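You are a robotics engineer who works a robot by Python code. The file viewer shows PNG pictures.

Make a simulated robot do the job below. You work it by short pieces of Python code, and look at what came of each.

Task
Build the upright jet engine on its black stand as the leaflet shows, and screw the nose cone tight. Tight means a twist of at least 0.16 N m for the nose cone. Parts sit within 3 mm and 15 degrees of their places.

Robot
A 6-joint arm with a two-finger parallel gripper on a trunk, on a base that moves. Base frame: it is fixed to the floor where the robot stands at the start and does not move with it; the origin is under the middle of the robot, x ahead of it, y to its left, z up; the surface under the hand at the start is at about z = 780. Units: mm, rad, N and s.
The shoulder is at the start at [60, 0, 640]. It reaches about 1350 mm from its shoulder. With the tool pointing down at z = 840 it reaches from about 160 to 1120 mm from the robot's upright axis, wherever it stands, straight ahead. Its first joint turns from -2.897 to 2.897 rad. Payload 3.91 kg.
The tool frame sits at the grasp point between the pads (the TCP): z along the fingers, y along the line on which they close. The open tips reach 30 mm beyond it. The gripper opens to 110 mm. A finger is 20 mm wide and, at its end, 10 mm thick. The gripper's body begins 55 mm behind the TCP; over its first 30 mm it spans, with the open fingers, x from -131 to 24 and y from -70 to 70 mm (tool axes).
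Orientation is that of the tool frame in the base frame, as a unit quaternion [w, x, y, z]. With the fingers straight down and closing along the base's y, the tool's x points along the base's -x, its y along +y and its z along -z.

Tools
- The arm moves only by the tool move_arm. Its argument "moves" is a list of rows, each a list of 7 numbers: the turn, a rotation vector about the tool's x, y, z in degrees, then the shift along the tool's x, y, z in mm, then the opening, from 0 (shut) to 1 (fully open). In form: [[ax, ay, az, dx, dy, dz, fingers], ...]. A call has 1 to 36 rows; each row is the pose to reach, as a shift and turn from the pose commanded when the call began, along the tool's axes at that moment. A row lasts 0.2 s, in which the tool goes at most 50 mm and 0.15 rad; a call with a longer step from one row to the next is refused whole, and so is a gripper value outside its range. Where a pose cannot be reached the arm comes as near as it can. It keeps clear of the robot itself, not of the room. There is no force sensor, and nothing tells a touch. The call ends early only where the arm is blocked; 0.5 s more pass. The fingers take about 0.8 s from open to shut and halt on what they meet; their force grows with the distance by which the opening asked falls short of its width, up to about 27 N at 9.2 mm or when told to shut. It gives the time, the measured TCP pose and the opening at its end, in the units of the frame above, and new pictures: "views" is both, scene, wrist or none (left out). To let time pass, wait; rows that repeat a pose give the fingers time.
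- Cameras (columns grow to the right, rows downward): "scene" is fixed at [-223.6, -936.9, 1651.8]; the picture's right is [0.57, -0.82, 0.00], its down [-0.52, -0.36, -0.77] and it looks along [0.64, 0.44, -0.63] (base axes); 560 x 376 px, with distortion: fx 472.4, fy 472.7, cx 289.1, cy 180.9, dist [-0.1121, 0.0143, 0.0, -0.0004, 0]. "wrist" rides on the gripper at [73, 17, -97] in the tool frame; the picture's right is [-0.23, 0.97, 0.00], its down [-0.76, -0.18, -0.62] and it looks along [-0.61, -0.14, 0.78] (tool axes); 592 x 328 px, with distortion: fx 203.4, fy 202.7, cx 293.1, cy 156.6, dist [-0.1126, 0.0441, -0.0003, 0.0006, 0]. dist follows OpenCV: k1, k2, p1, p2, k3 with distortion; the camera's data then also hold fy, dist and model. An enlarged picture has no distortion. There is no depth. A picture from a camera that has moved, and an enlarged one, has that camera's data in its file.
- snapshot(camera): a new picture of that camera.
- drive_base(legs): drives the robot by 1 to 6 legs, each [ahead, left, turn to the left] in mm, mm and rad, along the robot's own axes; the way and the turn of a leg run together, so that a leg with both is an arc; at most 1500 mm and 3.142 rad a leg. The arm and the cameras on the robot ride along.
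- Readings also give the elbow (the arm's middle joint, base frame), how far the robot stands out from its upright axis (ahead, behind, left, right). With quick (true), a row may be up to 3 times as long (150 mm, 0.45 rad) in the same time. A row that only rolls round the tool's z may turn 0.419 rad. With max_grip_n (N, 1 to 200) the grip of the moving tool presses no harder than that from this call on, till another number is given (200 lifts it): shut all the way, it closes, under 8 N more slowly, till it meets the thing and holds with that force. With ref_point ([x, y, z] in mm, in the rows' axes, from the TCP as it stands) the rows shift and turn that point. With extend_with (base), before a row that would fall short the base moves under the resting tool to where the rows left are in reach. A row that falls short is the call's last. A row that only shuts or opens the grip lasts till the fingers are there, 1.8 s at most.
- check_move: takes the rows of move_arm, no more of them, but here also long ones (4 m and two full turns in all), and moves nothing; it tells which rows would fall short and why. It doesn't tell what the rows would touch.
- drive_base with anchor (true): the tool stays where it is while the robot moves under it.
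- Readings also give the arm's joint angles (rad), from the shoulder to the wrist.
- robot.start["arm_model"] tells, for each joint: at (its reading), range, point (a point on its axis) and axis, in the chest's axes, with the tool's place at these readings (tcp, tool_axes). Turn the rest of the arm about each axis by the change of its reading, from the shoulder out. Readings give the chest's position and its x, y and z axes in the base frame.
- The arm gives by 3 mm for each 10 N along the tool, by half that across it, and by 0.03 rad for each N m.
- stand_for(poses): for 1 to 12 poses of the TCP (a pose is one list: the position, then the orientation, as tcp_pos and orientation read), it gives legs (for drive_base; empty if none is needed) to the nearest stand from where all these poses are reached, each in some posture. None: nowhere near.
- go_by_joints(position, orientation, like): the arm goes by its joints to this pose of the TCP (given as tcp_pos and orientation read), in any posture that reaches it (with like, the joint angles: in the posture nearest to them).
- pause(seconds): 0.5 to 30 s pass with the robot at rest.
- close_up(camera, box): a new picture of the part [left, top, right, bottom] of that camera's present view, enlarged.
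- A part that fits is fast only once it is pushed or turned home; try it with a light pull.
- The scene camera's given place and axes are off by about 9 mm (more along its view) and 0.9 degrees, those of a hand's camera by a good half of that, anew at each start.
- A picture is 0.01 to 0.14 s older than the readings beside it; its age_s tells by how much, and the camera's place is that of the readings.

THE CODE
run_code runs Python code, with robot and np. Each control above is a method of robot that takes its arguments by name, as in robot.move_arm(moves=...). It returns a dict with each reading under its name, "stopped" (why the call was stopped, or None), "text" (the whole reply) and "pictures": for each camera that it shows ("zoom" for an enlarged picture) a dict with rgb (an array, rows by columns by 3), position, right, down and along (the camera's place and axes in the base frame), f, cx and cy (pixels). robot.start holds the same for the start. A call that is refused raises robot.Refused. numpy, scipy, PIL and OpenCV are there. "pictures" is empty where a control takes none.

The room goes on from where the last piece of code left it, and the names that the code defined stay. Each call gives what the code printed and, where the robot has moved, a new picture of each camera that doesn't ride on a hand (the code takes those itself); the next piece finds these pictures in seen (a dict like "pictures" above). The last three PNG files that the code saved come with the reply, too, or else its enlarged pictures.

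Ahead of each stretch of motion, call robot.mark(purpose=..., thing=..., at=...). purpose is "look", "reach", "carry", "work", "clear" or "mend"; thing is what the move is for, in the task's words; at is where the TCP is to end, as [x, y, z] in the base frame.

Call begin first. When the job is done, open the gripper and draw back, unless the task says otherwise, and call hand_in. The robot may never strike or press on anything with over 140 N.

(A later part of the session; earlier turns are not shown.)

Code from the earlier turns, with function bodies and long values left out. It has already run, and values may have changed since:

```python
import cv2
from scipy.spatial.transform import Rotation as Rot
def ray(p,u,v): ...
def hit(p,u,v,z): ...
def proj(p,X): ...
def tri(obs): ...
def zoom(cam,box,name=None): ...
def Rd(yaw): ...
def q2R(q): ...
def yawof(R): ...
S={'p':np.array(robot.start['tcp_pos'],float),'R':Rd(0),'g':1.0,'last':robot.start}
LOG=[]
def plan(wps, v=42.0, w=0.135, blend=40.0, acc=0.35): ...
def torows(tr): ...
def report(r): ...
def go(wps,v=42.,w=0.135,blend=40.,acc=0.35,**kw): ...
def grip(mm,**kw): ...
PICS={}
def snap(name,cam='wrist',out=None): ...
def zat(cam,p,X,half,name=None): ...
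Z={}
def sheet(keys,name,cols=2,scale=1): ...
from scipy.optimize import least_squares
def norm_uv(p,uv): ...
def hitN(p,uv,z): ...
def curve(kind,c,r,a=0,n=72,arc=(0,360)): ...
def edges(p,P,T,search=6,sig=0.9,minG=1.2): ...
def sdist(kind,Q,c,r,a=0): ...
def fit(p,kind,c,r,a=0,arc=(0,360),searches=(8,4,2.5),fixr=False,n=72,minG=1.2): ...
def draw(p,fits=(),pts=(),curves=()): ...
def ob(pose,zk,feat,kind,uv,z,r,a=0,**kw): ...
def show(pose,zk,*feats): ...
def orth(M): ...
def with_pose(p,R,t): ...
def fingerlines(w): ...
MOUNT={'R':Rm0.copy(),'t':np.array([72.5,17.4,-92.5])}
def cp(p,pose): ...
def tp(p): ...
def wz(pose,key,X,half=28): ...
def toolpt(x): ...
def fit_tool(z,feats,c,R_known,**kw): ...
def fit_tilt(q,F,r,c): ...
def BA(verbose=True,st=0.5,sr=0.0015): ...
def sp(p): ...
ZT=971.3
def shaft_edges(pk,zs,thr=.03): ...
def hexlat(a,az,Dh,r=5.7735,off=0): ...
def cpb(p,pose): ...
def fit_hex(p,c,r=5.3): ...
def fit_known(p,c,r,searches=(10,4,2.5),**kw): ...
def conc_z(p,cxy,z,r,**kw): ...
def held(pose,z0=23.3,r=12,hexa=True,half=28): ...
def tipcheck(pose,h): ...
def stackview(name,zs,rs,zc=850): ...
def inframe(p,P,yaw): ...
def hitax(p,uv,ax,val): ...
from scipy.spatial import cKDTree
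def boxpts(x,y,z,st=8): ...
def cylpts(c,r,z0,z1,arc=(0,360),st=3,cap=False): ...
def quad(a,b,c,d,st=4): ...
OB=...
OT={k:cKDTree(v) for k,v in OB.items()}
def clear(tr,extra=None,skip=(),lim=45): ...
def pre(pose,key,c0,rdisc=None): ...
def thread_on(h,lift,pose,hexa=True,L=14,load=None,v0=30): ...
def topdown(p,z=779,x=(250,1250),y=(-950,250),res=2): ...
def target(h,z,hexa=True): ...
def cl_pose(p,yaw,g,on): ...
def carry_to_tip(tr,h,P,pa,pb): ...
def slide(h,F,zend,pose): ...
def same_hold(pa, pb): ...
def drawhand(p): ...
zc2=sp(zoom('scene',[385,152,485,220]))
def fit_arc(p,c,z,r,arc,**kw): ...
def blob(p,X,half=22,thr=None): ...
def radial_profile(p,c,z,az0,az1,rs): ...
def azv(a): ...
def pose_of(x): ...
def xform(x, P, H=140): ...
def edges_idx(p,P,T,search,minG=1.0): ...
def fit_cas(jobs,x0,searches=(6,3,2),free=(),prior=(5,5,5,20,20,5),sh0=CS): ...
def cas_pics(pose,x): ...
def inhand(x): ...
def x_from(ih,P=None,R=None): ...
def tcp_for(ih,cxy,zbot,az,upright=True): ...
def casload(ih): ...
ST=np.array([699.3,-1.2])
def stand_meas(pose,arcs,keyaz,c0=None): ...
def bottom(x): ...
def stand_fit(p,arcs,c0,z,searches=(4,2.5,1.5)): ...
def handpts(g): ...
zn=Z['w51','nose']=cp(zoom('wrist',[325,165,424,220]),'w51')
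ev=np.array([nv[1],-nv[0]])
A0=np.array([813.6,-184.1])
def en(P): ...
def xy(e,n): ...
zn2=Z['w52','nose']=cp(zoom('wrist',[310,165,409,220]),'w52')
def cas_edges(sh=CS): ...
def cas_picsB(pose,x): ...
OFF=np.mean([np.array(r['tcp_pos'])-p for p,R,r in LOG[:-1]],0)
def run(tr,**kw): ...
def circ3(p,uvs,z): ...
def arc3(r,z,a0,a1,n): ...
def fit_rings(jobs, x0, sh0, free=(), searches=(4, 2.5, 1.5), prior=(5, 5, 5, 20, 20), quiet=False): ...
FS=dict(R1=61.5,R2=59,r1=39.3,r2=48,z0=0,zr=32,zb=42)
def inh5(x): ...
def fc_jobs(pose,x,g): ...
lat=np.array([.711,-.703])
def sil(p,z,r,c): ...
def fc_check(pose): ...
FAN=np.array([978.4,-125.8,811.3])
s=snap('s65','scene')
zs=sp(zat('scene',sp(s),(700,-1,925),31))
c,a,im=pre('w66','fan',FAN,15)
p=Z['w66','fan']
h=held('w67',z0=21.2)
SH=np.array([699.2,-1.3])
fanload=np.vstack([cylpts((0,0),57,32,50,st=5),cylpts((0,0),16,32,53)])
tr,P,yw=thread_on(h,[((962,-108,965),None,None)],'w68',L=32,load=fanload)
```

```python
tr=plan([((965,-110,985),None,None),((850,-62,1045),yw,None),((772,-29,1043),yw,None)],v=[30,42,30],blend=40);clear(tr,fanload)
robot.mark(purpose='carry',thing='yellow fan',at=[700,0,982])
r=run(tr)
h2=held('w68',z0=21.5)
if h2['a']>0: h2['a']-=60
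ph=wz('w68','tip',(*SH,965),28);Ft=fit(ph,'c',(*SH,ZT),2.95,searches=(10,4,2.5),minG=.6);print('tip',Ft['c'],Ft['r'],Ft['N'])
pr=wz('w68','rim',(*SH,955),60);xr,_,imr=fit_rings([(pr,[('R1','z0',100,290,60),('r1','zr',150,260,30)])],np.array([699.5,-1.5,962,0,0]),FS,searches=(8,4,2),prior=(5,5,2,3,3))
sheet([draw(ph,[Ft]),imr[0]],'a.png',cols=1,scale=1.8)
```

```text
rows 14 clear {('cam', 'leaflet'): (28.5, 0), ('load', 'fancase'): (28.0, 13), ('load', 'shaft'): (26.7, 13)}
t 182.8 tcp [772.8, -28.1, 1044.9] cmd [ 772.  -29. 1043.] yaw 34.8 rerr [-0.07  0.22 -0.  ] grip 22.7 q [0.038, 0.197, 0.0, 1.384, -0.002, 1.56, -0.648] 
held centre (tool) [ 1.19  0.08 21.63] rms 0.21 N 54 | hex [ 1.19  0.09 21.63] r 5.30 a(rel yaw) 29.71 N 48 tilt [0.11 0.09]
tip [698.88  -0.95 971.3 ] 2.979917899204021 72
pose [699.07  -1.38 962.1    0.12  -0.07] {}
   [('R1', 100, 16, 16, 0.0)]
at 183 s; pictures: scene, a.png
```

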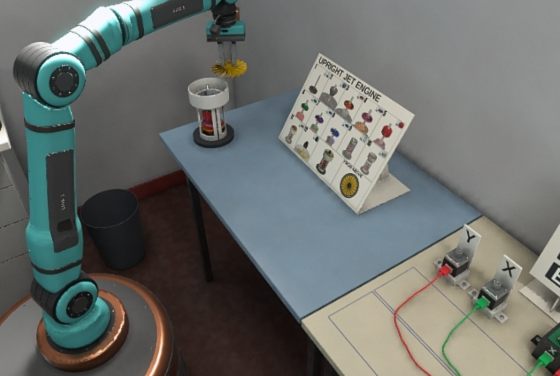

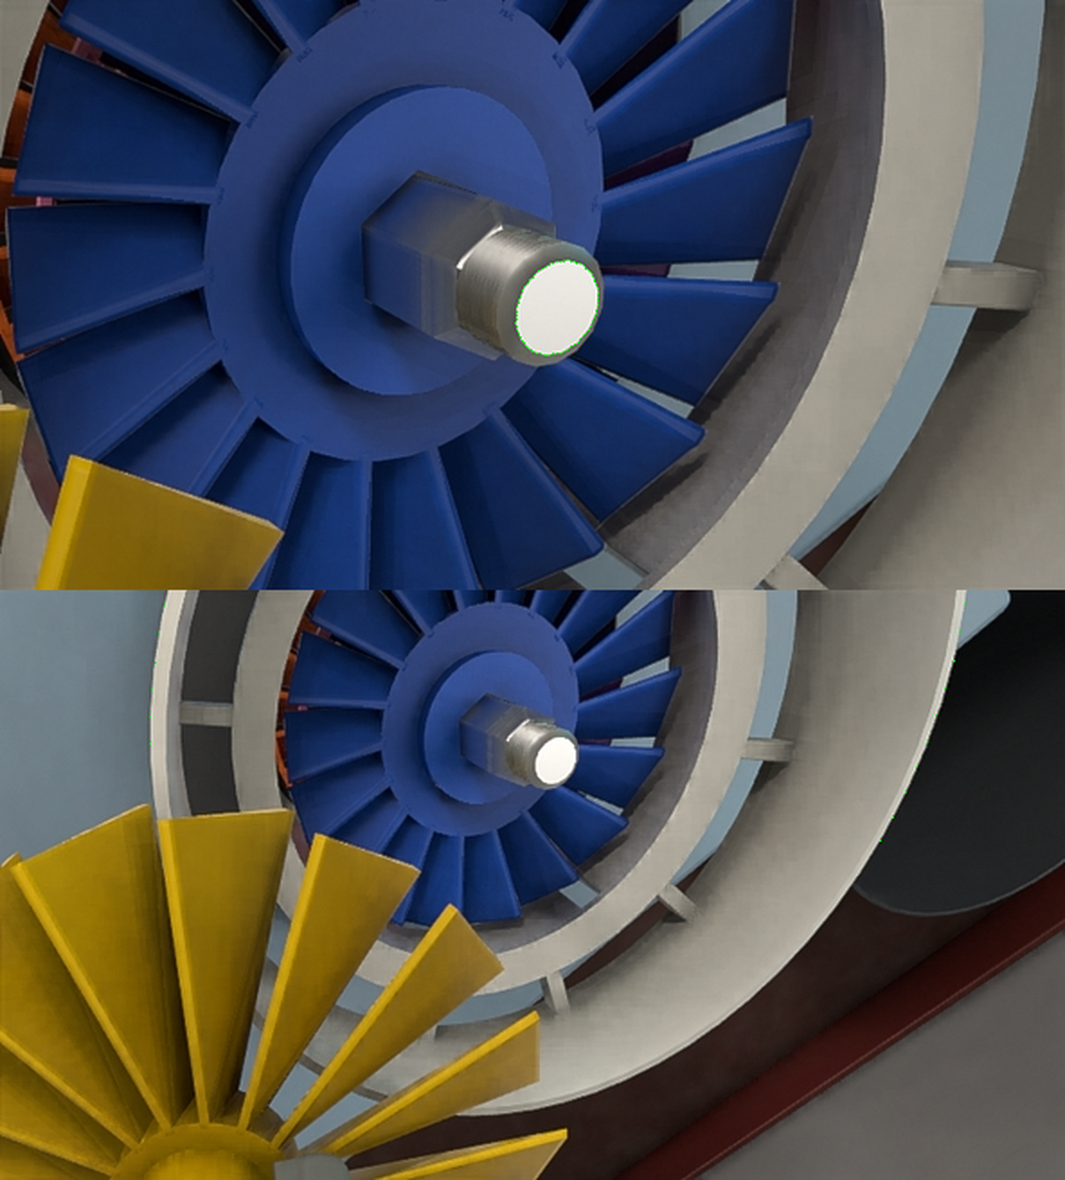

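```python
SH=np.array([698.95,-.95]);h=h2
P,yw=target(h,ZT+h['ct'][2]+32+4)
r=go([(P+(6,-2,9),yw,None),(P,yw,None)],v=[26,8],blend=6)
snap('w69');pr=wz('w69','rim',(*(SH+45*azv(229)),962),70)
xr,_,imr=fit_rings([(pr,[('R1','z0',165,295,70)])],np.array([699.1,-1.4,962.1,0,0]),FS,searches=(6,3,2),prior=(5,5,.2,1,1))
s=snap('s69','scene');zs=sp(zat('scene',sp(s),(700,-1,985),31))
Fs=fit(zs,'c',toolpt(h['ct']),12,searches=(3,2));print('hub',Fs['c'],Fs['r'],Fs['N'],'lat',(Fs['c'][:2]-(699.3,-1.5))@lat)
sheet([imr[0],draw(zs,[Fs])],'a.png',cols=1,scale=1.8)
```

```text
t 184.6 tcp [700.7, 2.6, 1031.3] cmd [ 699.97   -0.34 1028.93] yaw 34.8 rerr [-0.07  0.22  0.01] grip 22.7 q [-0.003, 0.072, 0.0, 1.564, -0.002, 1.506, -0.606] 
pose [697.8    1.11 970.8    0.     0.06] {}
   [('R1', 165, 33, 55, -0.06)]
hub [ 700.34    0.72 1007.3 ] 11.833050804080598 53 lat -0.8241672515961362
at 185 s; pictures: scene, a.png
```

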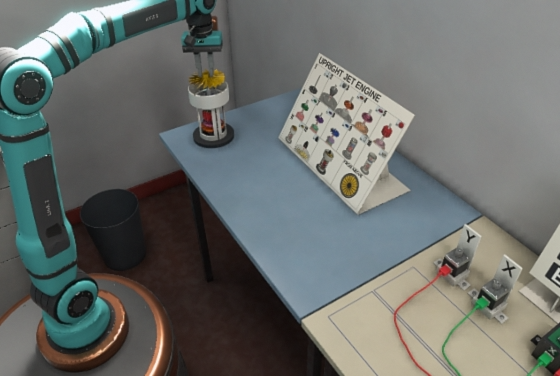

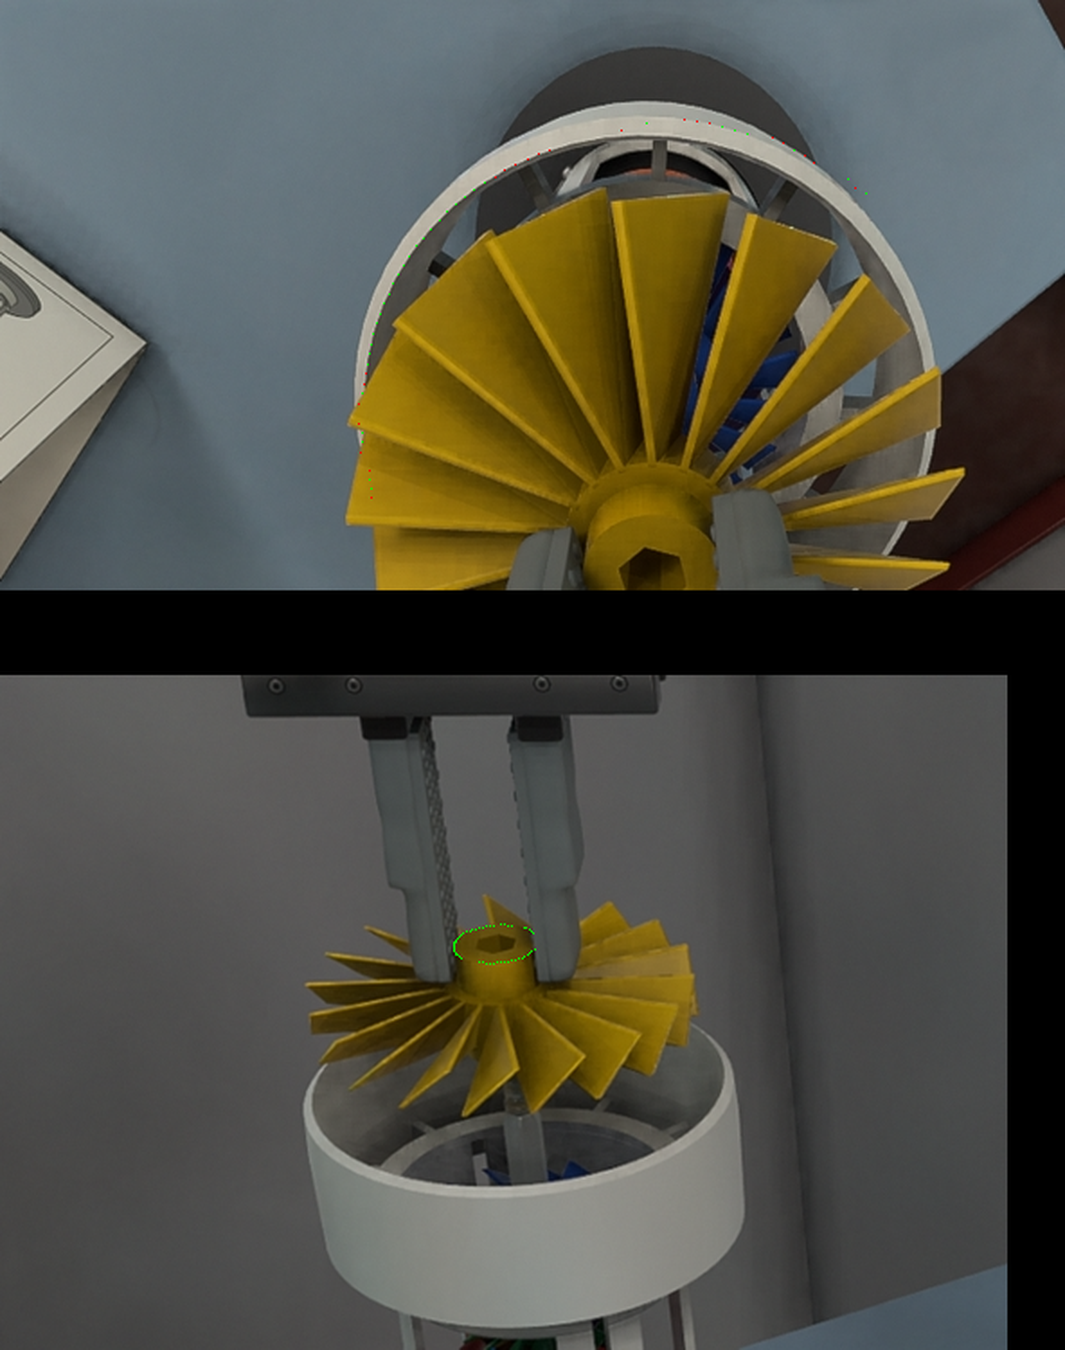

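```python
uv=np.array([(356,378),(378,282),(430,208),(880,225),(920,300),(934,365)])/1.8
print(circ3(pr,uv,962.1));Q=hitN(pr,uv,962.1);c0=least_squares(lambda v:np.linalg.norm(Q[:,:2]-v,axis=1)-61.5,SH).x;print(c0)
FS['R2']=59.3
xr,shr,imr=fit_rings([(pr,[('R1','z0',140,185,24),('R1','z0',275,315,24),('R2','z0',195,290,40)])],np.array([*c0,962.1,0,0]),FS,free=('R2',),searches=(2.5,2,1.5),prior=(5,5,.05,.5,.5))
Fx=fit_hex(zs,Fs['c']);print('hex',Fx['c'],(Fx['c'][:2]-(699.3,-1.5))@lat)
a=sil(zs,(938,950),5.5,np.array([699.3,-1.5]));print('shaft',a,a.mean())
a=sil(zs,(925,955),61.5,np.array([699.3,-1.5]));print('case',a,a.mean())
sheet([imr[0]],'a.png',cols=1,scale=2)
```

```text
[698.    -3.    60.81]
[699.07  -2.58]
pose [699.11  -3.03 962.13  -0.15   0.06] {'R2': 58.82}
   [('R1', 140, 19, 22, -0.08), ('R1', 275, 8, 23, 0.36), ('R2', 195, 34, 39, -0.02)]
hex [ 700.27    0.69 1007.3 ] -0.8546968910717453
shaft [-5.29  5.75] 0.23112321833463412
case [-61.13  62.31] 0.5905367349152257
at 185 s; pictures: a.png
```

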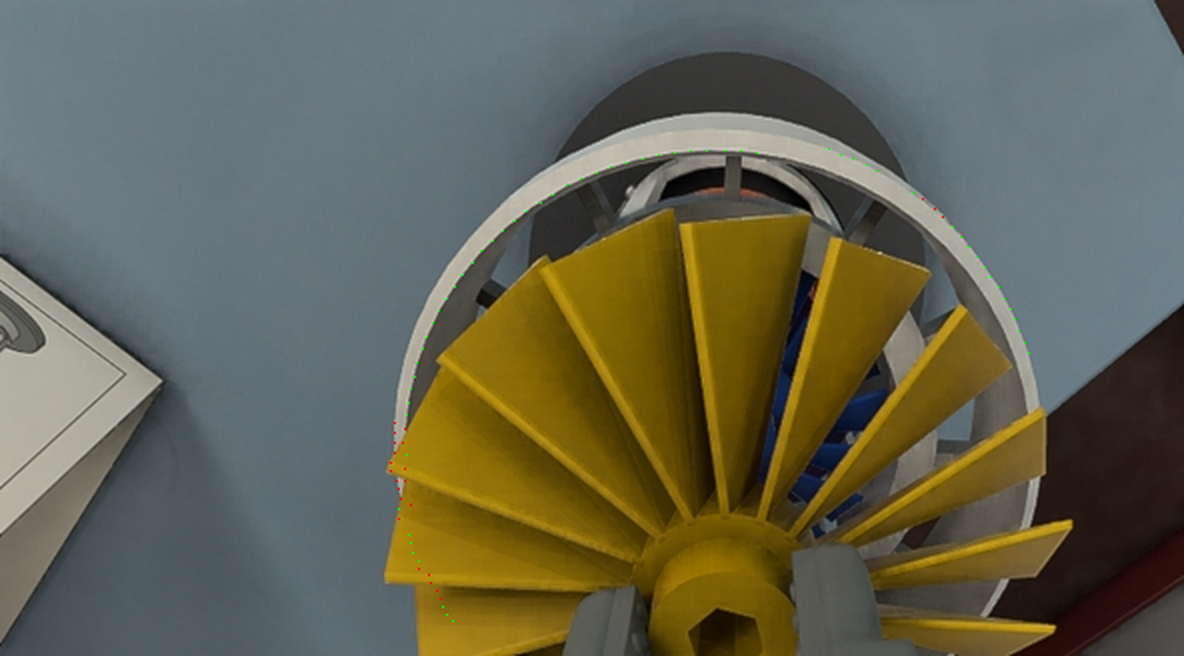

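```python
P1=P+(0,-1.5,0)
r=go([((P1[0],P1[1],P[2]-1.5),yw,None),((P1[0],P1[1],P[2]-5),yw,None)],v=[2,3],blend=.5)
def fan_check(pose):
    snap(pose);pr=wz(pose,'rim',(*(SH+45*azv(229)),962),70)
    s=snap('s'+pose[1:],'scene');zs=sp(zat('scene',sp(s),(700,-1,975),31))
    Fs=fit(zs,'c',toolpt(h['ct']),12,searches=(3,2));Fx=fit_hex(zs,Fs['c']);print('hex',Fx['c'],'lat rel shaft',(Fx['c'][:2]-(699.3,-1.5))@lat-.23)
    FS['R2']=58.9
    xr,shr,imr=fit_rings([(pr,[('R1','z0',150,185,20),('R1','z0',275,295,14),('R2','z0',195,290,40)])],np.array([699.1,-2.7,962.1,0,0]),FS,searches=(3,2,1.5),prior=(5,5,.05,.5,.5))
    print('shaft est',xr[:2]-(.2,-.43),'bore',toolpt(h['ch'])[:2]);return xr,[imr[0],draw(zs,[Fs])]
xr,ims=fan_check('w70');sheet(ims,'a.png',cols=1,scale=1.6)
```

```text
t 186.3 tcp [700.4, 0.7, 1026.4] cmd [ 699.97   -1.84 1023.93] yaw 34.8 rerr [-0.07  0.22  0.01] grip 22.7 q [0.0, 0.07, 0.0, 1.574, -0.002, 1.497, -0.609] 
hex [ 699.7    -1.14 1002.3 ] lat rel shaft -0.1985927695389008
pose [699.75  -2.55 962.12  -0.1    0.08] {}
   [('R1', 150, 17, 19, -0.07), ('R1', 275, 7, 13, 0.01), ('R2', 195, 34, 38, 0.07)]
shaft est [699.55  -2.12] bore [698.95  -2.45]
at 186 s; pictures: scene, a.png
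```

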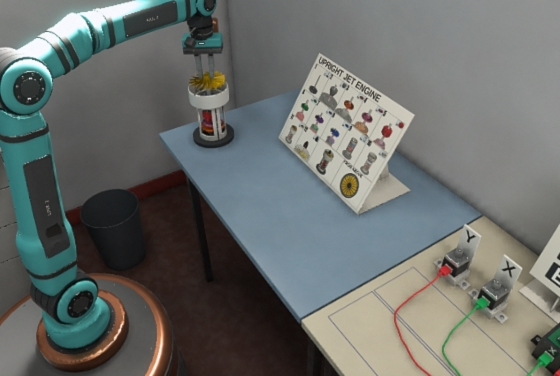

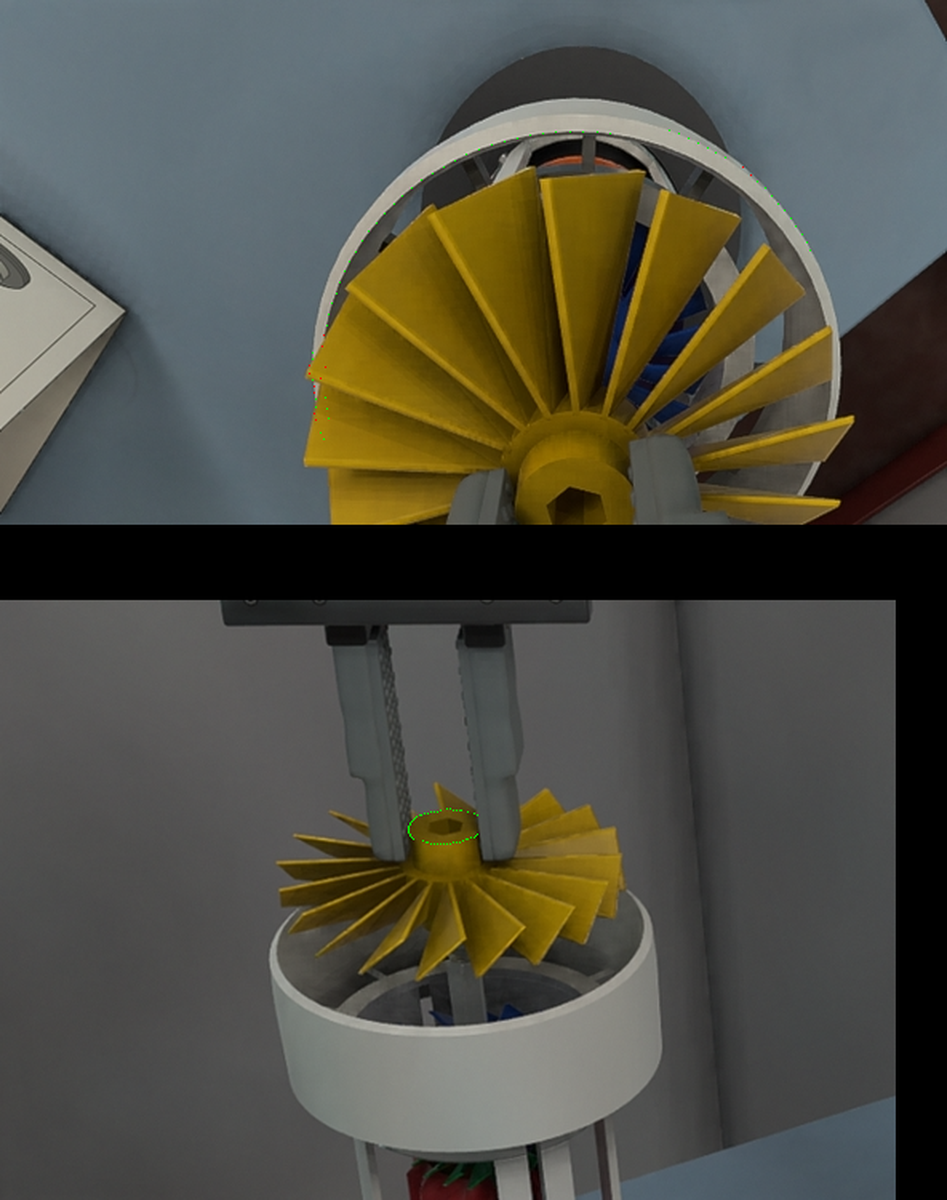

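```python
P1=P1+(.35,.1,0)
r=go([((P1[0],P1[1],1021),yw,None),((P1[0],P1[1],992.5),yw,None)],v=[3,6],blend=1)
h3=held('w71',z0=21.6);F=tipcheck('w71',h)
im0=draw(Z['w71','held'],[h3['F'],h3['H'],F]);ims=[im0]
if np.linalg.norm(h3['ch']-h['ch'])<.6 and abs(S['last']['tcp_pos'][2]-OFF[2]-992.5)<2.2:
    r=go([((P1[0],P1[1],979.3),yw,None)],v=5)
    snap('w72');p=wz('w72','held',toolpt((0,0,21.6)),28);ims.append(p['rgb'])
    s=snap('s72','scene');zs=sp(zat('scene',sp(s),(700,-1,945),31));ims.append(draw(zs,curves=[curve('c',(699.4,-1.5,959.1),12)[0]]))
sheet(ims,'a.png',cols=1,scale=1.6)
```

```text
t 188.4 tcp [700.4, -0.5, 994.0] cmd [700.32  -1.74 992.5 ] yaw 35.0 rerr [0.   0.   0.23] grip 22.7 q [0.0, 0.07, 0.0, 1.632, 0.0, 1.436, -0.609] 
held centre (tool) [ 1.18  0.09 21.64] rms 0.22 N 59 | hex [ 1.19  0.1  21.64] r 5.29 a(rel yaw) 29.54 N 48 tilt [ 0.04 -0.02]
tip [698.99  -1.21 971.3 ] r 3.22 N 26 bore [699.3   -2.35 970.87] tip-bore [-0.31  1.14]
t 189.8 tcp [700.0, 1.1, 982.0] cmd [700.32  -1.74 979.3 ] yaw 35.0 rerr [-0.11 -0.03  0.23] grip 22.7 q [0.0, 0.072, 0.0, 1.653, -0.002, 1.412, -0.607]
at 190 s; pictures: scene, a.png
```

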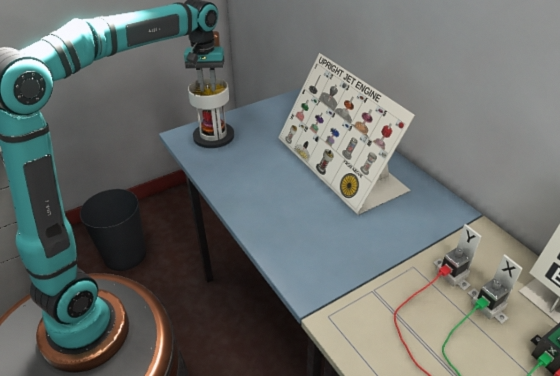

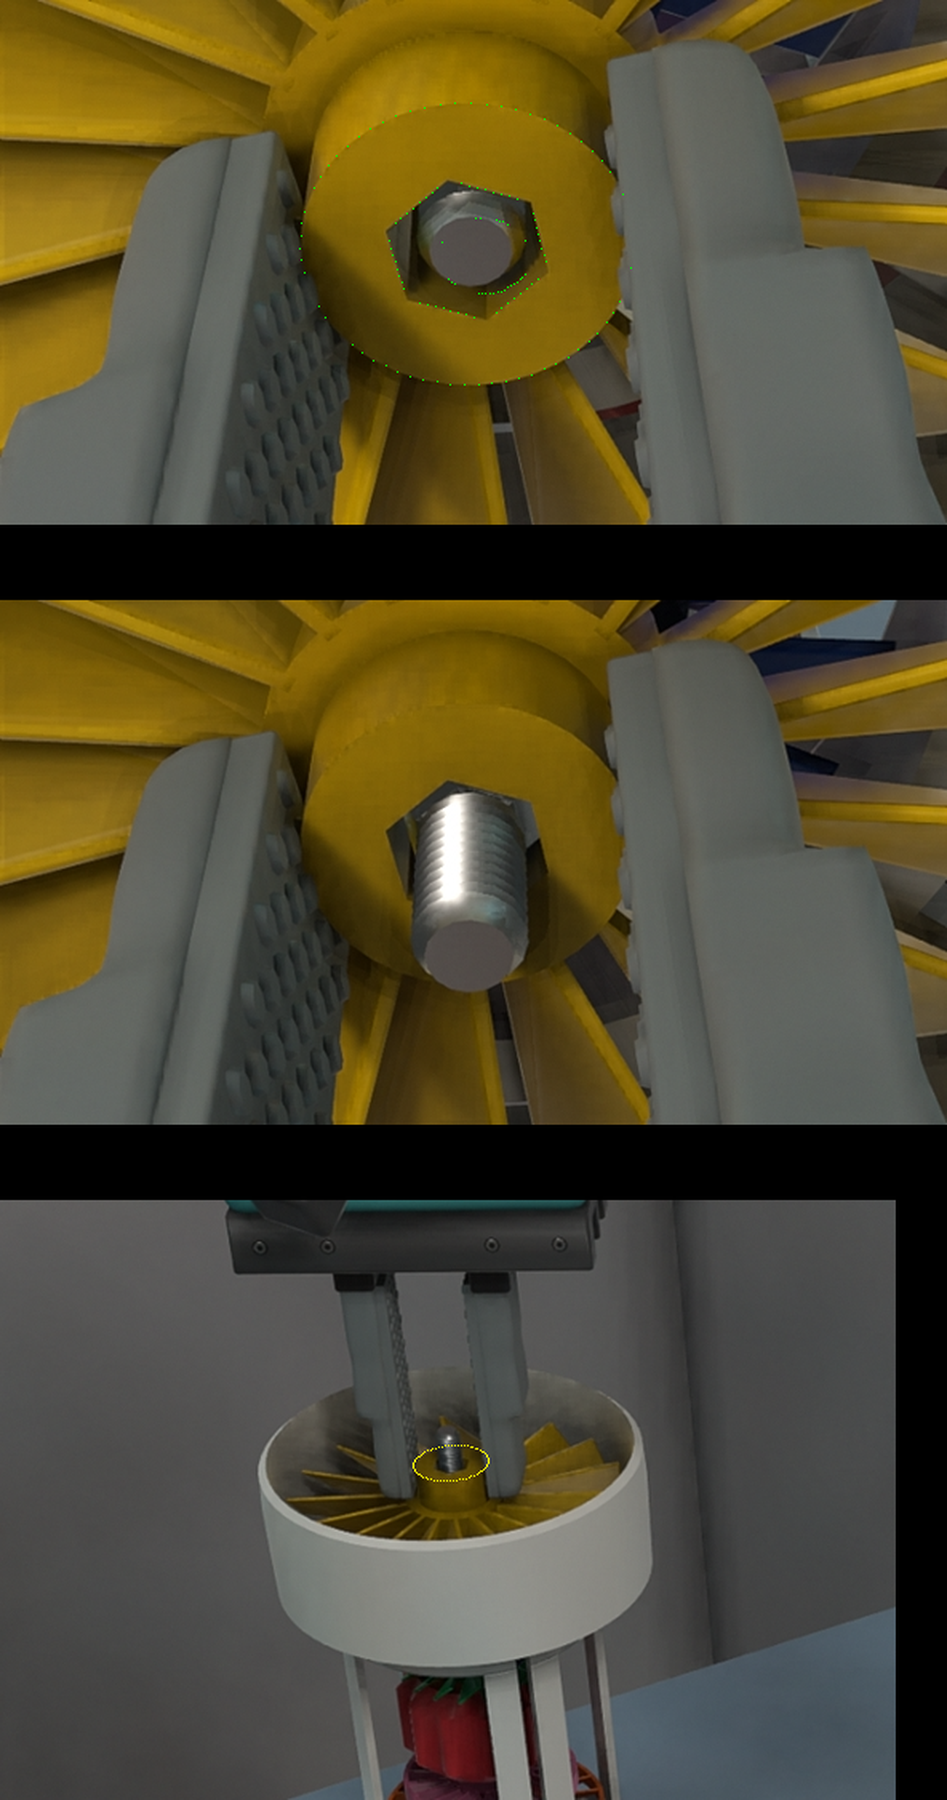

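```python
robot.mark(purpose='clear',thing='yellow fan',at=[700,0,1030])
r=run([(S['p']+(0,0,1),S['R'],40/110)])
def hit_e(p,uv,e):
    rr=ray(p,*uv);o=p['position'];t=(e-(o[:2]-A0)@ev)/(rr[:2]@ev);return o+t*rr
p54=cp(PICS['w54'],'w54');p52=cp(PICS['w52'],'w52')
print('gusset',[en(hit_e(p54,uv,342)) for uv in[(357.5,136),(401,172)]],[en(hit_e(zc2,uv,342)) for uv in[(22.5,132),(14,65)]],en(hit(zc2,22.5,132,781)))
zn3=Z['w54','nose']
for nm,p,uv in [('w54',zn3,[(245,160),(252,148),(270,137),(290,133),(310,139),(318,147)]),('w52',zn2,[(283,167),(290,155),(305,145),(335,139),(355,143),(367,157)]),('w51',zn,[(234,187),(240,172),(255,163),(285,158),(305,162),(316,177)])]:
    v=circ3(p,uv,779);print(nm,v,en((*v[:2],779)))
v=circ3(zn3,[(245,160),(252,148),(270,137),(290,133),(310,139),(318,147)],779)
def prof(p,c,rz): return [curve('c',(*c,779+z),r,n=40)[0] for r,z in rz]
NP=[(15.5,0),(15.3,8),(14.5,14),(12.7,20),(10,26),(6.3,31),(2,34)]
im=cv2.convertScaleAbs(zn3['rgb'],alpha=2.2);q=dict(zn3);q['rgb']=im
sheet([draw(q,curves=prof(q,v[:2],NP))[100:260,180:400],im[100:260,180:400]],'a.png',cols=2,scale=3)
print(en(hit(zn3,8,93,779)),en(hit(zn3,332,293,779)),'foot',en(hit(zn3,258,0,781)),en(hit(zn3,468,168,781)))
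s73=snap('s73','scene');za=sp(zoom('scene',[0,0,270,180],'b.png'))
```

```text
t 190.4 tcp [700.0, -0.0, 981.5] cmd [700.32  -1.74 980.3 ] yaw 35.0 rerr [-0.03  0.11  0.23] grip 39.7 q [0.0, 0.072, 0.0, 1.653, -0.002, 1.414, -0.609] 
gusset [array([342.  , 172.58, 782.  ]), array([342.  , 136.07, 917.38])] [array([342.  , 177.61, 779.08]), array([342.  , 163.1 , 830.58])] [343.72 175.83 781.  ]
w54 [ 934.98 -479.47   15.43] [216.82 234.46 779.  ]
w52 [ 934.25 -480.26   15.13] [217.83 234.12 779.  ]
w51 [ 934.79 -480.77   15.51] [218.07 234.83 779.  ]
[333.8  280.56 779.  ] [124.47 275.46 779.  ] foot [295.1  186.06 781.  ] [152.89 186.61 781.  ]
at 190 s; pictures: scene, a.png, b.png
```

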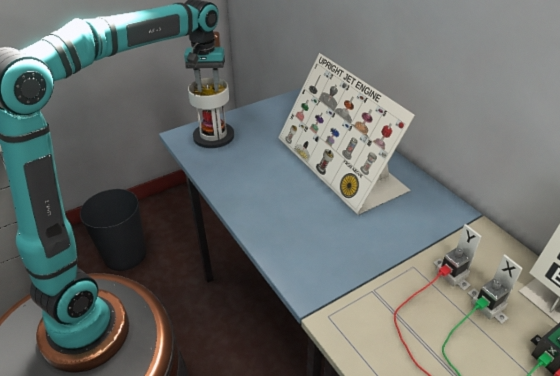

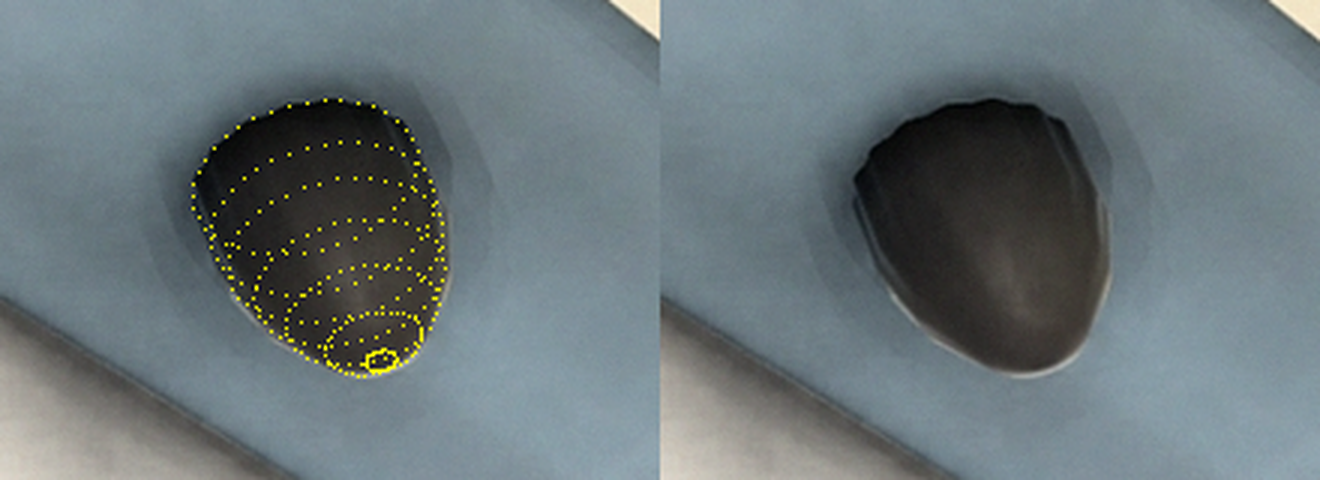

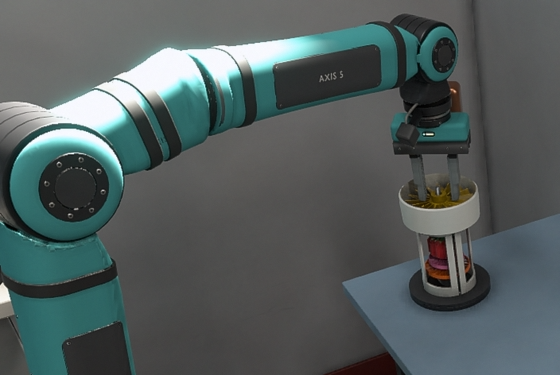

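```python
AM=robot.start['arm_model'];AP=np.array(AM['point']);AX=np.array(AM['axis']);AQ=np.array(AM['at']);QR=np.array(AM['range'])
CH0=np.array([61.3,-.6,638.7])-OFF;CHR=np.array(robot.start['chest axes']).T
def fk(q,base=(0,0,0)):
    T=np.eye(4);out=[]
    Tb=np.eye(4);Tb[:3,:3]=Rot.from_euler('z',base[2]).as_matrix();Tb[:2,3]=base[:2]
    Tc=np.eye(4);Tc[:3,:3]=orth(CHR);Tc[:3,3]=CH0;T=Tb@Tc
    for i in range(7):
        if i!=2:
            R=Rot.from_rotvec(AX[i]/np.linalg.norm(AX[i])*(q[i]-AQ[i])).as_matrix();M=np.eye(4);M[:3,:3]=R;M[:3,3]=AP[i]-R@AP[i];T=T@M
        out.append(T)
    tcp=(T@np.r_[AM['tcp'],1])[:3];Rt=T[:3,:3]@orth(np.array(AM['tool_axes']).T)
    return out,tcp,Rt
err=[]
for P_,R_,r_ in LOG[::6]:
    o,t,Rt=fk(r_['joint angles']);err.append(t-P_)
print(np.array(err))
o,t,Rt=fk(S['last']['joint angles'])
def ap(T,P): return np.atleast_2d(P)@T[:3,:3].T+T[:3,3]
W=ap(o[4],AP[5])[0];E_=ap(o[3],AP[3])[0];fa=o[3][:3,:3]@AX[4];print('wrist',W,'elbow',E_,'axis',fa)
# radius profile of the forearm from its silhouette
zfa=sp(zoom('scene',[70,0,230,107]));zfb=sp(zoom('scene',[160,0,260,67]))
def ring(c,ax,r,n=48):
    u=np.cross(ax,[.3,.2,1]);u/=np.linalg.norm(u);w=np.cross(ax,u);t=np.linspace(0,2*np.pi,n);return c+r*(np.cos(t)[:,None]*u+np.sin(t)[:,None]*w)
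ja=o[4][:3,:3]@AX[5]
FP=[(45,32),(70,40),(100,43),(200,45),(300,47),(350,50),(400,62),(480,62)]
cv=[ring(W-fa*s,fa,r) for s,r in FP]+[ring(W+ja*s,ja,r) for s,r in[(-45,40),(0,46),(45,40)]]+[ring(t+np.array([0,0,h_]),np.array([0,0,1.]),r) for h_,r in[(105,33),(125,35),(150,38)]]
sheet([draw(zfa,curves=cv),draw(zfb,curves=cv)],'a.png',cols=1,scale=2)
snap('w73',out='b.png')
```

```text
[[-4.27 -0.49  3.03]
 [-3.7   1.17  2.45]
 [-3.23 -0.18  1.04]
 [-2.48  1.75  4.5 ]
 [-4.75 -0.31  3.95]
 [-3.88  0.72  2.36]
 [-2.99  0.42  3.09]
 [-4.23  0.33  1.9 ]
 [-3.28 -0.58  2.09]
 [-1.47  1.8   1.63]
 [-4.33  2.39  5.52]
 [-4.72  1.06  1.93]
 [-3.31 -0.42  3.04]
 [-3.37  0.73  6.19]
 [-3.65  0.16  1.74]]
wrist [ 696.1    -1.2  1187.04] elbow [ 148.31   -1.19 1225.45] axis [ 0.99  0.   -0.15]
at 190 s; pictures: a.png, b.png
```

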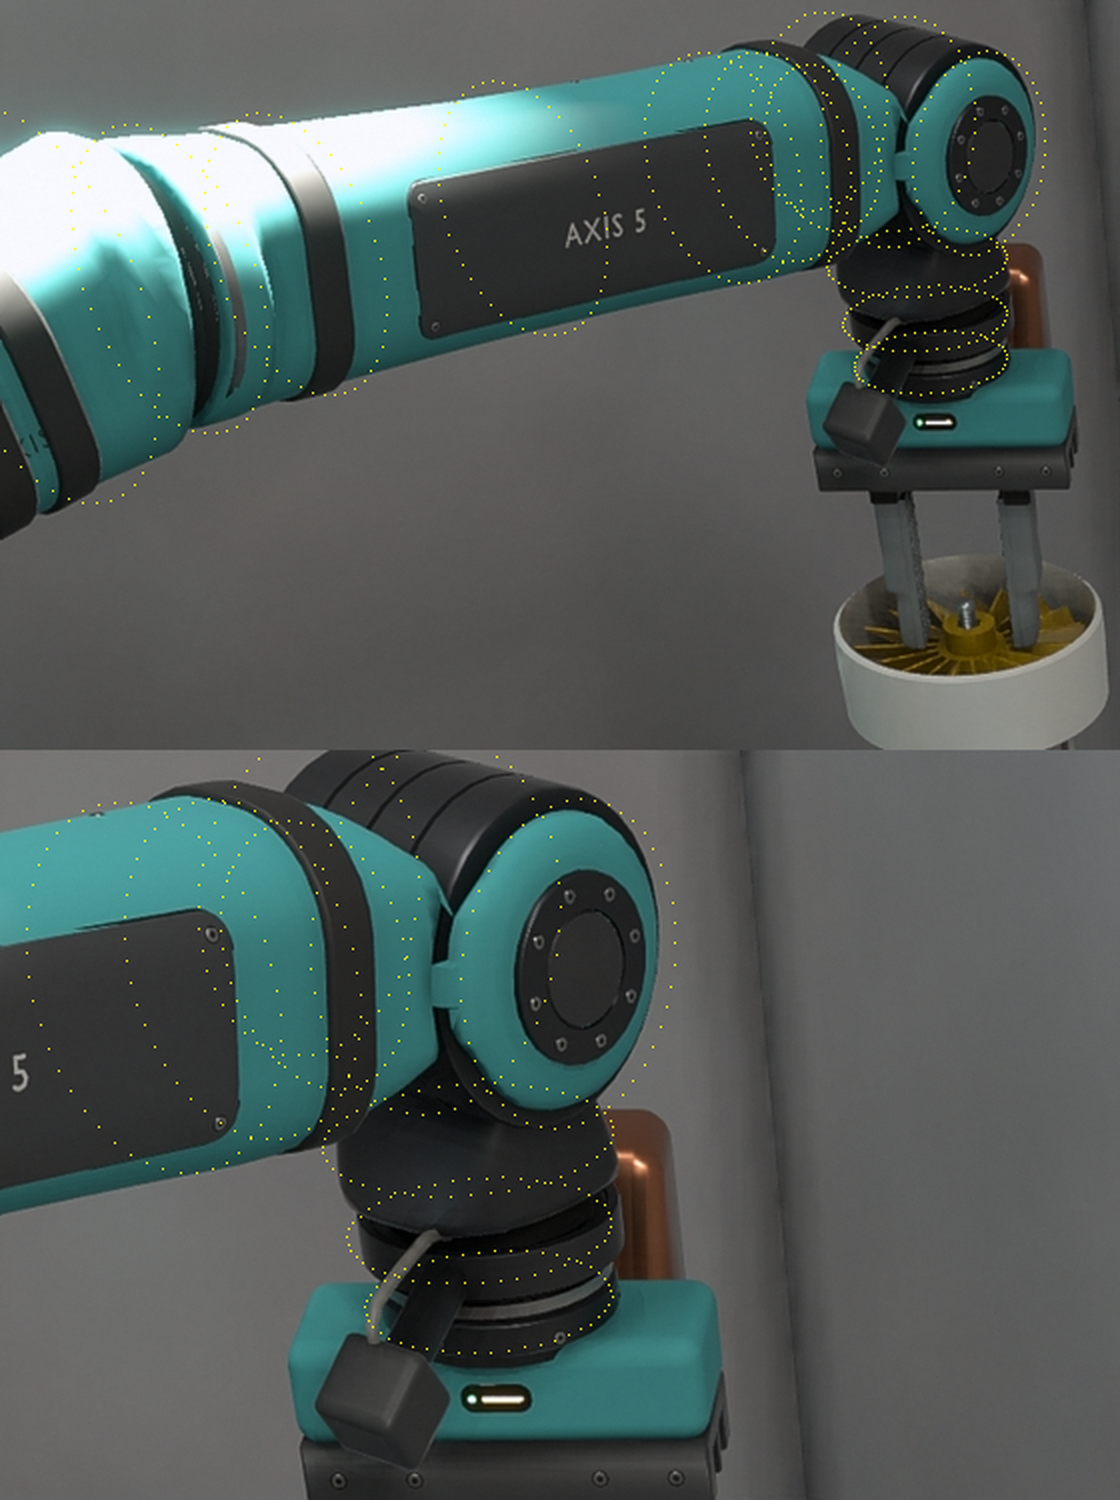

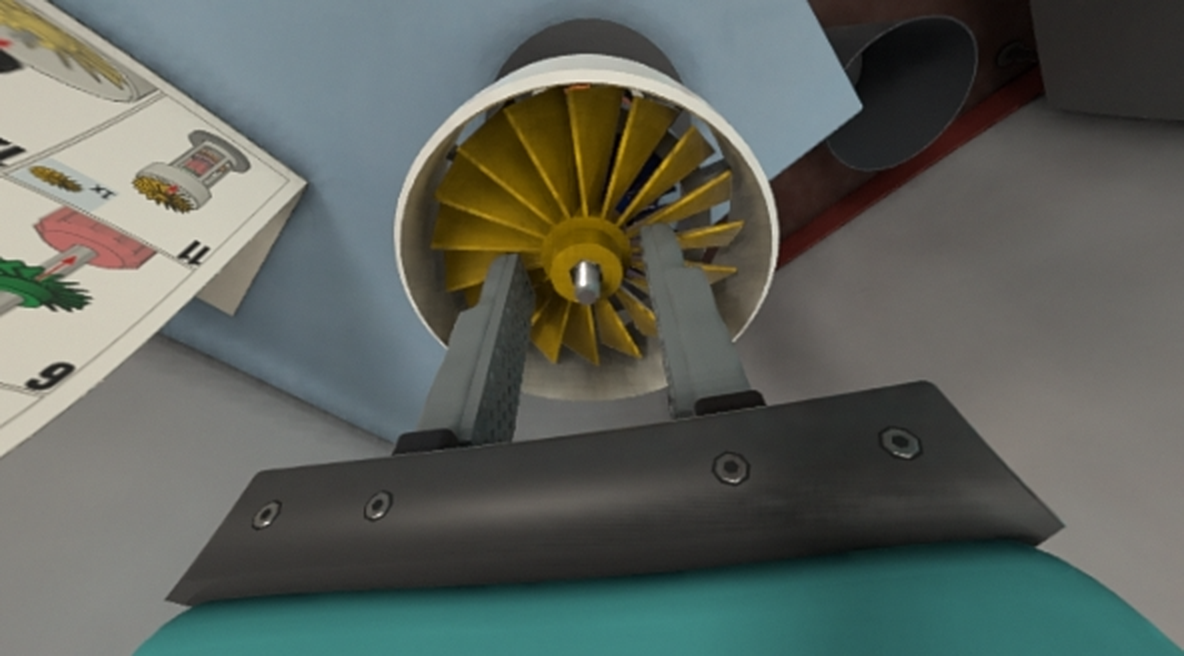

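```python
from scipy.optimize import differential_evolution
# everything in table coordinates (u=n, v=-e, z): right-handed
L1,L2,FO=594.6,549.1,np.arctan2(46,547.2);SHZ=638.5
def U(e,n,z=0): return np.array([n,-e,z],float)
def d_rect(P,o,a,b,la,lb):
    d=P-o;x=np.clip(d@a,0,la);y=np.clip(d@b,0,lb);return np.linalg.norm(d-x[:,None]*a-y[:,None]*b,axis=1)
def d_tri2(p,V):
    ds=[];ins=np.ones(len(p),bool)
    for i in range(3):
        a,b=V[i],V[(i+1)%3];t=np.clip((p-a)@(b-a)/((b-a)@(b-a)),0,1);ds.append(np.linalg.norm(p-a-t[:,None]*(b-a),axis=1));ins&=((b-a)[0]*(p-a)[:,1]-(b-a)[1]*(p-a)[:,0])>=0
    return np.where(ins,-1,1)*np.min(ds,0)
def d_box(P,lo,hi):
    q=np.maximum(lo-P,P-hi);return np.linalg.norm(np.maximum(q,0),axis=1)+np.minimum(q.max(1),0)
bdir=np.array([152,0,260.])/np.hypot(152,260)
def world(P,sh=(0,0)):
    Pl=P-U(sh[0],sh[1])
    o={'leaf':d_rect(Pl,U(425,-3,780),np.array([0,1.,0]),bdir,426,301)-3}
    t=d_tri2(Pl[:,[0,2]],np.array([[0,781],[176,781],[120,990.]]));de=np.maximum(-Pl[:,1]-343,82+Pl[:,1])
    o['prop']=np.where((t>0)&(de>0),np.hypot(t,de),np.maximum(t,de))
    o['wall']=(278+2+(-P[:,1]-217)*.026)-P[:,0]
    fr=-324+(-P[:,1])*.026
    Q=P.copy();Q[:,0]-=(-P[:,1])*.026
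    o['table']=d_box(Q,np.array([-324,-2200,700.]),np.array([400,240,781.]))
    o['motors']=d_box(P,np.array([40,-1150,779.]),np.array([140,-660,900.]))
    o['engine']=np.hypot(np.maximum(np.linalg.norm(P[:,:2]-U(-118,-181)[:2],axis=1)-68,0),np.maximum(P[:,2]-975,0))
    return o
camc=MOUNT['t']-MOUNT['R'][:,2]*15
CUBE=camc+np.array([[a,b,c] for a in(-16,0,16) for b in(-16,0,16) for c in(-16,0,16)])@MOUNT['R'].T
def hand_sph(g):
    P=[(CUBE,2),(boxpts((-128,-96),(-26,26),(-106,-51),16),5),(boxpts((-90,-40),(-8,8),(-138,-126),16),9),(boxpts((-22,22),(-54,54),(-98,-55),14),2),(boxpts((-48,-24),(-20,20),(-104,-60),16),2),
       (np.array([[0,0,z] for z in(-115,-130,-145,-160)]),38),(np.linspace(camc,(25,6,-125),5),9)]
    for s in(-1,1): P+=[(boxpts((-10,10),sorted((s*g/2,s*(g/2+10))),(5,30),10),0),(boxpts((-10,10),sorted((s*g/2,s*(g/2+16))),(-55,5),14),0)]
    return np.vstack([p for p,r in P]),np.concatenate([np.full(len(p),r) for p,r in P]),np.concatenate([np.full(len(p),i) for i,(p,r) in enumerate(P)])
HS=hand_sph(42);HN=['cam','copper','bracket','rail','box','flange','cambr','f1','f1b','f2','f2b']
def arm_sph(tcp,R,base):
    Wc=tcp-R[:,2]*205;Sd=np.r_[base,SHZ];d=Wc-Sd;D=np.linalg.norm(d)
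    over=max(0,D-(L1+L2-6));D=min(D,L1+L2-6)
    hd=d[:2]/np.linalg.norm(d[:2]);el=np.arctan2(d[2],np.linalg.norm(d[:2]));a=np.arccos(np.clip((L1**2+D**2-L2**2)/(2*L1*D),-1,1))
    v=lambda t:np.r_[hd*np.cos(t),np.sin(t)]
    El=Sd+L1*v(el+a);w=Wc-El;sl=np.arctan2(w[2],w[:2]@hd)-FO;fa=v(sl)
    q5=np.arccos(np.clip(fa@R[:,2],-1,1));ja=np.cross(fa,R[:,2]);ja/=np.linalg.norm(ja)+1e-9;up=np.cross(ja,fa)
    P=[Wc+ja*s for s in(-18,0,18)];r=[42]*3
    for s in(-1,1):
        P+=list(ring(Wc+ja*s*38,ja,28,9)[:-1]);r+=[9]*8
    for s in np.arange(70,361,20):
        for i in(-1,1):
            for j in(-1,1): P.append(Wc-fa*s+ja*i*(12+s*.012)+up*j*(12+s*.012));r.append(27)
    for s in np.arange(380,540,40): P.append(Wc-fa*s);r.append(65)
    n1=len(P)
    for t in np.linspace(0,1,12): P.append(Sd+(El-Sd)*t);r.append(80)
    return np.array(P),np.array(r,float),np.r_[np.zeros(19),np.ones(n1-19),2*np.ones(12)].astype(int),q5,over
def clr(tcp,R,base,sh=(0,0),det=False,hs=None,tableok=True):
    hs=HS if hs is None else hs
    Pa,ra,ka,q5,over=arm_sph(tcp,R,base);P=np.vstack([tcp+hs[0]@R.T,Pa]);rr=np.r_[hs[1],ra];k=np.r_[hs[2],11+ka]
    o=world(P,sh);names=HN+['wrist','forearm','upper']
    fing=(k>=7)&(k<=10);o['table']=o['table']+fing*40;o['wall']=o['wall']+fing*8
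    if det:
        out={}
        for on,d in o.items():
            for i,nm in enumerate(names):
                m=(d-rr)[k==i].min()
                if m<40: out[nm,on]=round(float(m),1)
        return out,round(float(q5),2),over
    return min((d-rr).min() for d in o.values())-over-200*max(0,q5-1.95)
NCU=U(217.5,234.5,779)
def toolR(al,tau,roll,side=1):
    # al: swing of the hand's body away from the wall; tau: lean from the vertical; roll 0 = camera under
    back=np.array([-np.sin(al)*np.sin(tau),-side*np.cos(al)*np.sin(tau),np.cos(tau)]);z=-back
    xdir=np.array([-np.sin(al)*np.cos(tau),-side*np.cos(al)*np.cos(tau),-np.sin(tau)]);R=np.c_[xdir,np.cross(z,xdir),z]
    return R@Rot.from_euler('z',roll).as_matrix()
def gpose(x,side=1):
    R=toolR(*np.radians(x[:3]),side);return NCU+(0,0,x[3])-R[:,2]*x[4],R,U(x[5],x[6])[:2]
for side,eb,nb in[(1,(300,1500),(-900,-380)),(-1,(-250,300),(-900,-380))]:
    f=lambda x:-clr(*gpose(x,side))
    res=differential_evolution(f,[(-10,60),(0,85),(-12,12),(13,19),(18,23),eb,nb],maxiter=45,popsize=10,seed=1,tol=1e-3,polish=False)
    print(side,res.x,-res.fun,clr(*gpose(res.x,side),det=True))
```

```text
1 [   9.51   54.08   -6.13   17.99   22.92 1081.41 -560.69] 2.04594057332406 ({('forearm', 'leaf'): 2.4, ('cam', 'prop'): 9.1, ('rail', 'prop'): 3.1, ('flange', 'prop'): 25.8, ('cambr', 'prop'): 26.0, ('f2', 'prop'): 28.3, ('f2b', 'prop'): 22.8, ('wrist', 'prop'): 35.2, ('copper', 'wall'): 25.4, ('rail', 'wall'): 2.0, ('box', 'wall'): 36.3, ('flange', 'wall'): 28.8, ('f1', 'wall'): 21.7, ('f1b', 'wall'): 19.7, ('wrist', 'wall'): 33.0, ('cam', 'table'): 2.3, ('rail', 'table'): 37.3, ('cambr', 'table'): 13.5, ('upper', 'table'): 2.2}, 0.75, 0)
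-1 [  34.19   28.3    11.87   18.64   22.95  130.73 -449.02] -2.9577002862851116 ({('flange', 'leaf'): 31.8, ('wrist', 'leaf'): -2.8, ('forearm', 'leaf'): -2.9, ('cam', 'prop'): 20.4, ('rail', 'prop'): -3.0, ('flange', 'prop'): 17.4, ('cambr', 'prop'): 32.0, ('f1', 'prop'): 28.0, ('f1b', 'prop'): 20.8, ('wrist', 'prop'): 5.6, ('forearm', 'prop'): 4.0, ('copper', 'wall'): -1.9, ('rail', 'wall'): 7.3, ('box', 'wall'): 32.3, ('f2', 'wall'): 20.2, ('f2b', 'wall'): 21.1, ('upper', 'table'): 16.9}, 0.86, 0)
at 190 s; pictures: none, as the robot has not moved
```

```python
B0=en((60,0,0));BASE=U(B0[0],B0[1])[:2];print(B0)
import time
for side,shs in[(-1,(100,140,170)),(1,(-140,-200))]:
  for sh_ in shs:
    for r0 in(0,180):
        f=lambda x:-clr(*gpose(np.r_[x[:2],r0+x[2],17,21,B0[:2]],side),sh=(sh_,0))
        res=differential_evolution(f,[(0,90),(0,65),(-3,3)],maxiter=25,popsize=8,seed=1,tol=1e-3,polish=False)
        d=clr(*gpose(np.r_[res.x[:2],r0+res.x[2],17,21,B0[:2]],side),sh=(sh_,0),det=True)
        print(side,sh_,r0,res.x,round(-res.fun,1),{k:v for k,v in d[0].items() if v<-res.fun+8},d[1:])
```

```text
[ 150.3  -761.06    0.  ]
-1 100 0 [13.74 53.88  2.95] 1.7 {('forearm', 'leaf'): 1.7, ('rail', 'prop'): 9.6, ('rail', 'wall'): 1.8, ('cam', 'table'): 1.7} (1.29, 0)
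-1 100 180 [34.54 34.53 -2.78] -6.7 {('wrist', 'leaf'): -6.6, ('forearm', 'leaf'): -6.7, ('rail', 'prop'): -6.4, ('copper', 'table'): -3.9} (1.02, 0)
-1 140 0 [24.77 49.91  2.98] 11.7 {('copper', 'wall'): 11.7, ('rail', 'wall'): 11.7, ('cam', 'table'): 11.8} (1.1, 0)
-1 140 180 [33.97 34.69 -0.02] -3.7 {('wrist', 'leaf'): -3.6, ('forearm', 'leaf'): -3.7, ('copper', 'table'): -3.7} (1.03, 0)
-1 170 0 [24.75 49.95  2.96] 11.7 {('copper', 'wall'): 11.7, ('rail', 'wall'): 11.7, ('cam', 'table'): 11.7} (1.1, 0)
-1 170 180 [34.31 30.88 -0.02] 6.1 {('wrist', 'leaf'): 6.1, ('forearm', 'leaf'): 6.1, ('rail', 'wall'): 9.0, ('copper', 'table'): 6.1} (1.06, 0)
1 -140 0 [21.8  49.81 -3.  ] 11.6 {('copper', 'wall'): 11.6, ('rail', 'wall'): 11.7, ('cam', 'table'): 11.6} (1.28, 0)
1 -140 180 [36.82 34.5   0.2 ] -3.2 {('wrist', 'leaf'): -3.0, ('forearm', 'leaf'): -3.2, ('cam', 'wall'): 4.3, ('copper', 'table'): -3.2} (1.09, 0)
1 -200 0 [21.91 49.79 -3.  ] 11.5 {('copper', 'wall'): 11.5, ('rail', 'wall'): 11.8, ('cam', 'table'): 11.6} (1.27, 0)
1 -200 180 [53.53 31.12 -2.84] 4.9 {('wrist', 'leaf'): 4.9, ('cam', 'wall'): 4.9, ('copper', 'table'): 4.9} (0.94, 0)
at 190 s; pictures: none, as the robot has not moved
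```

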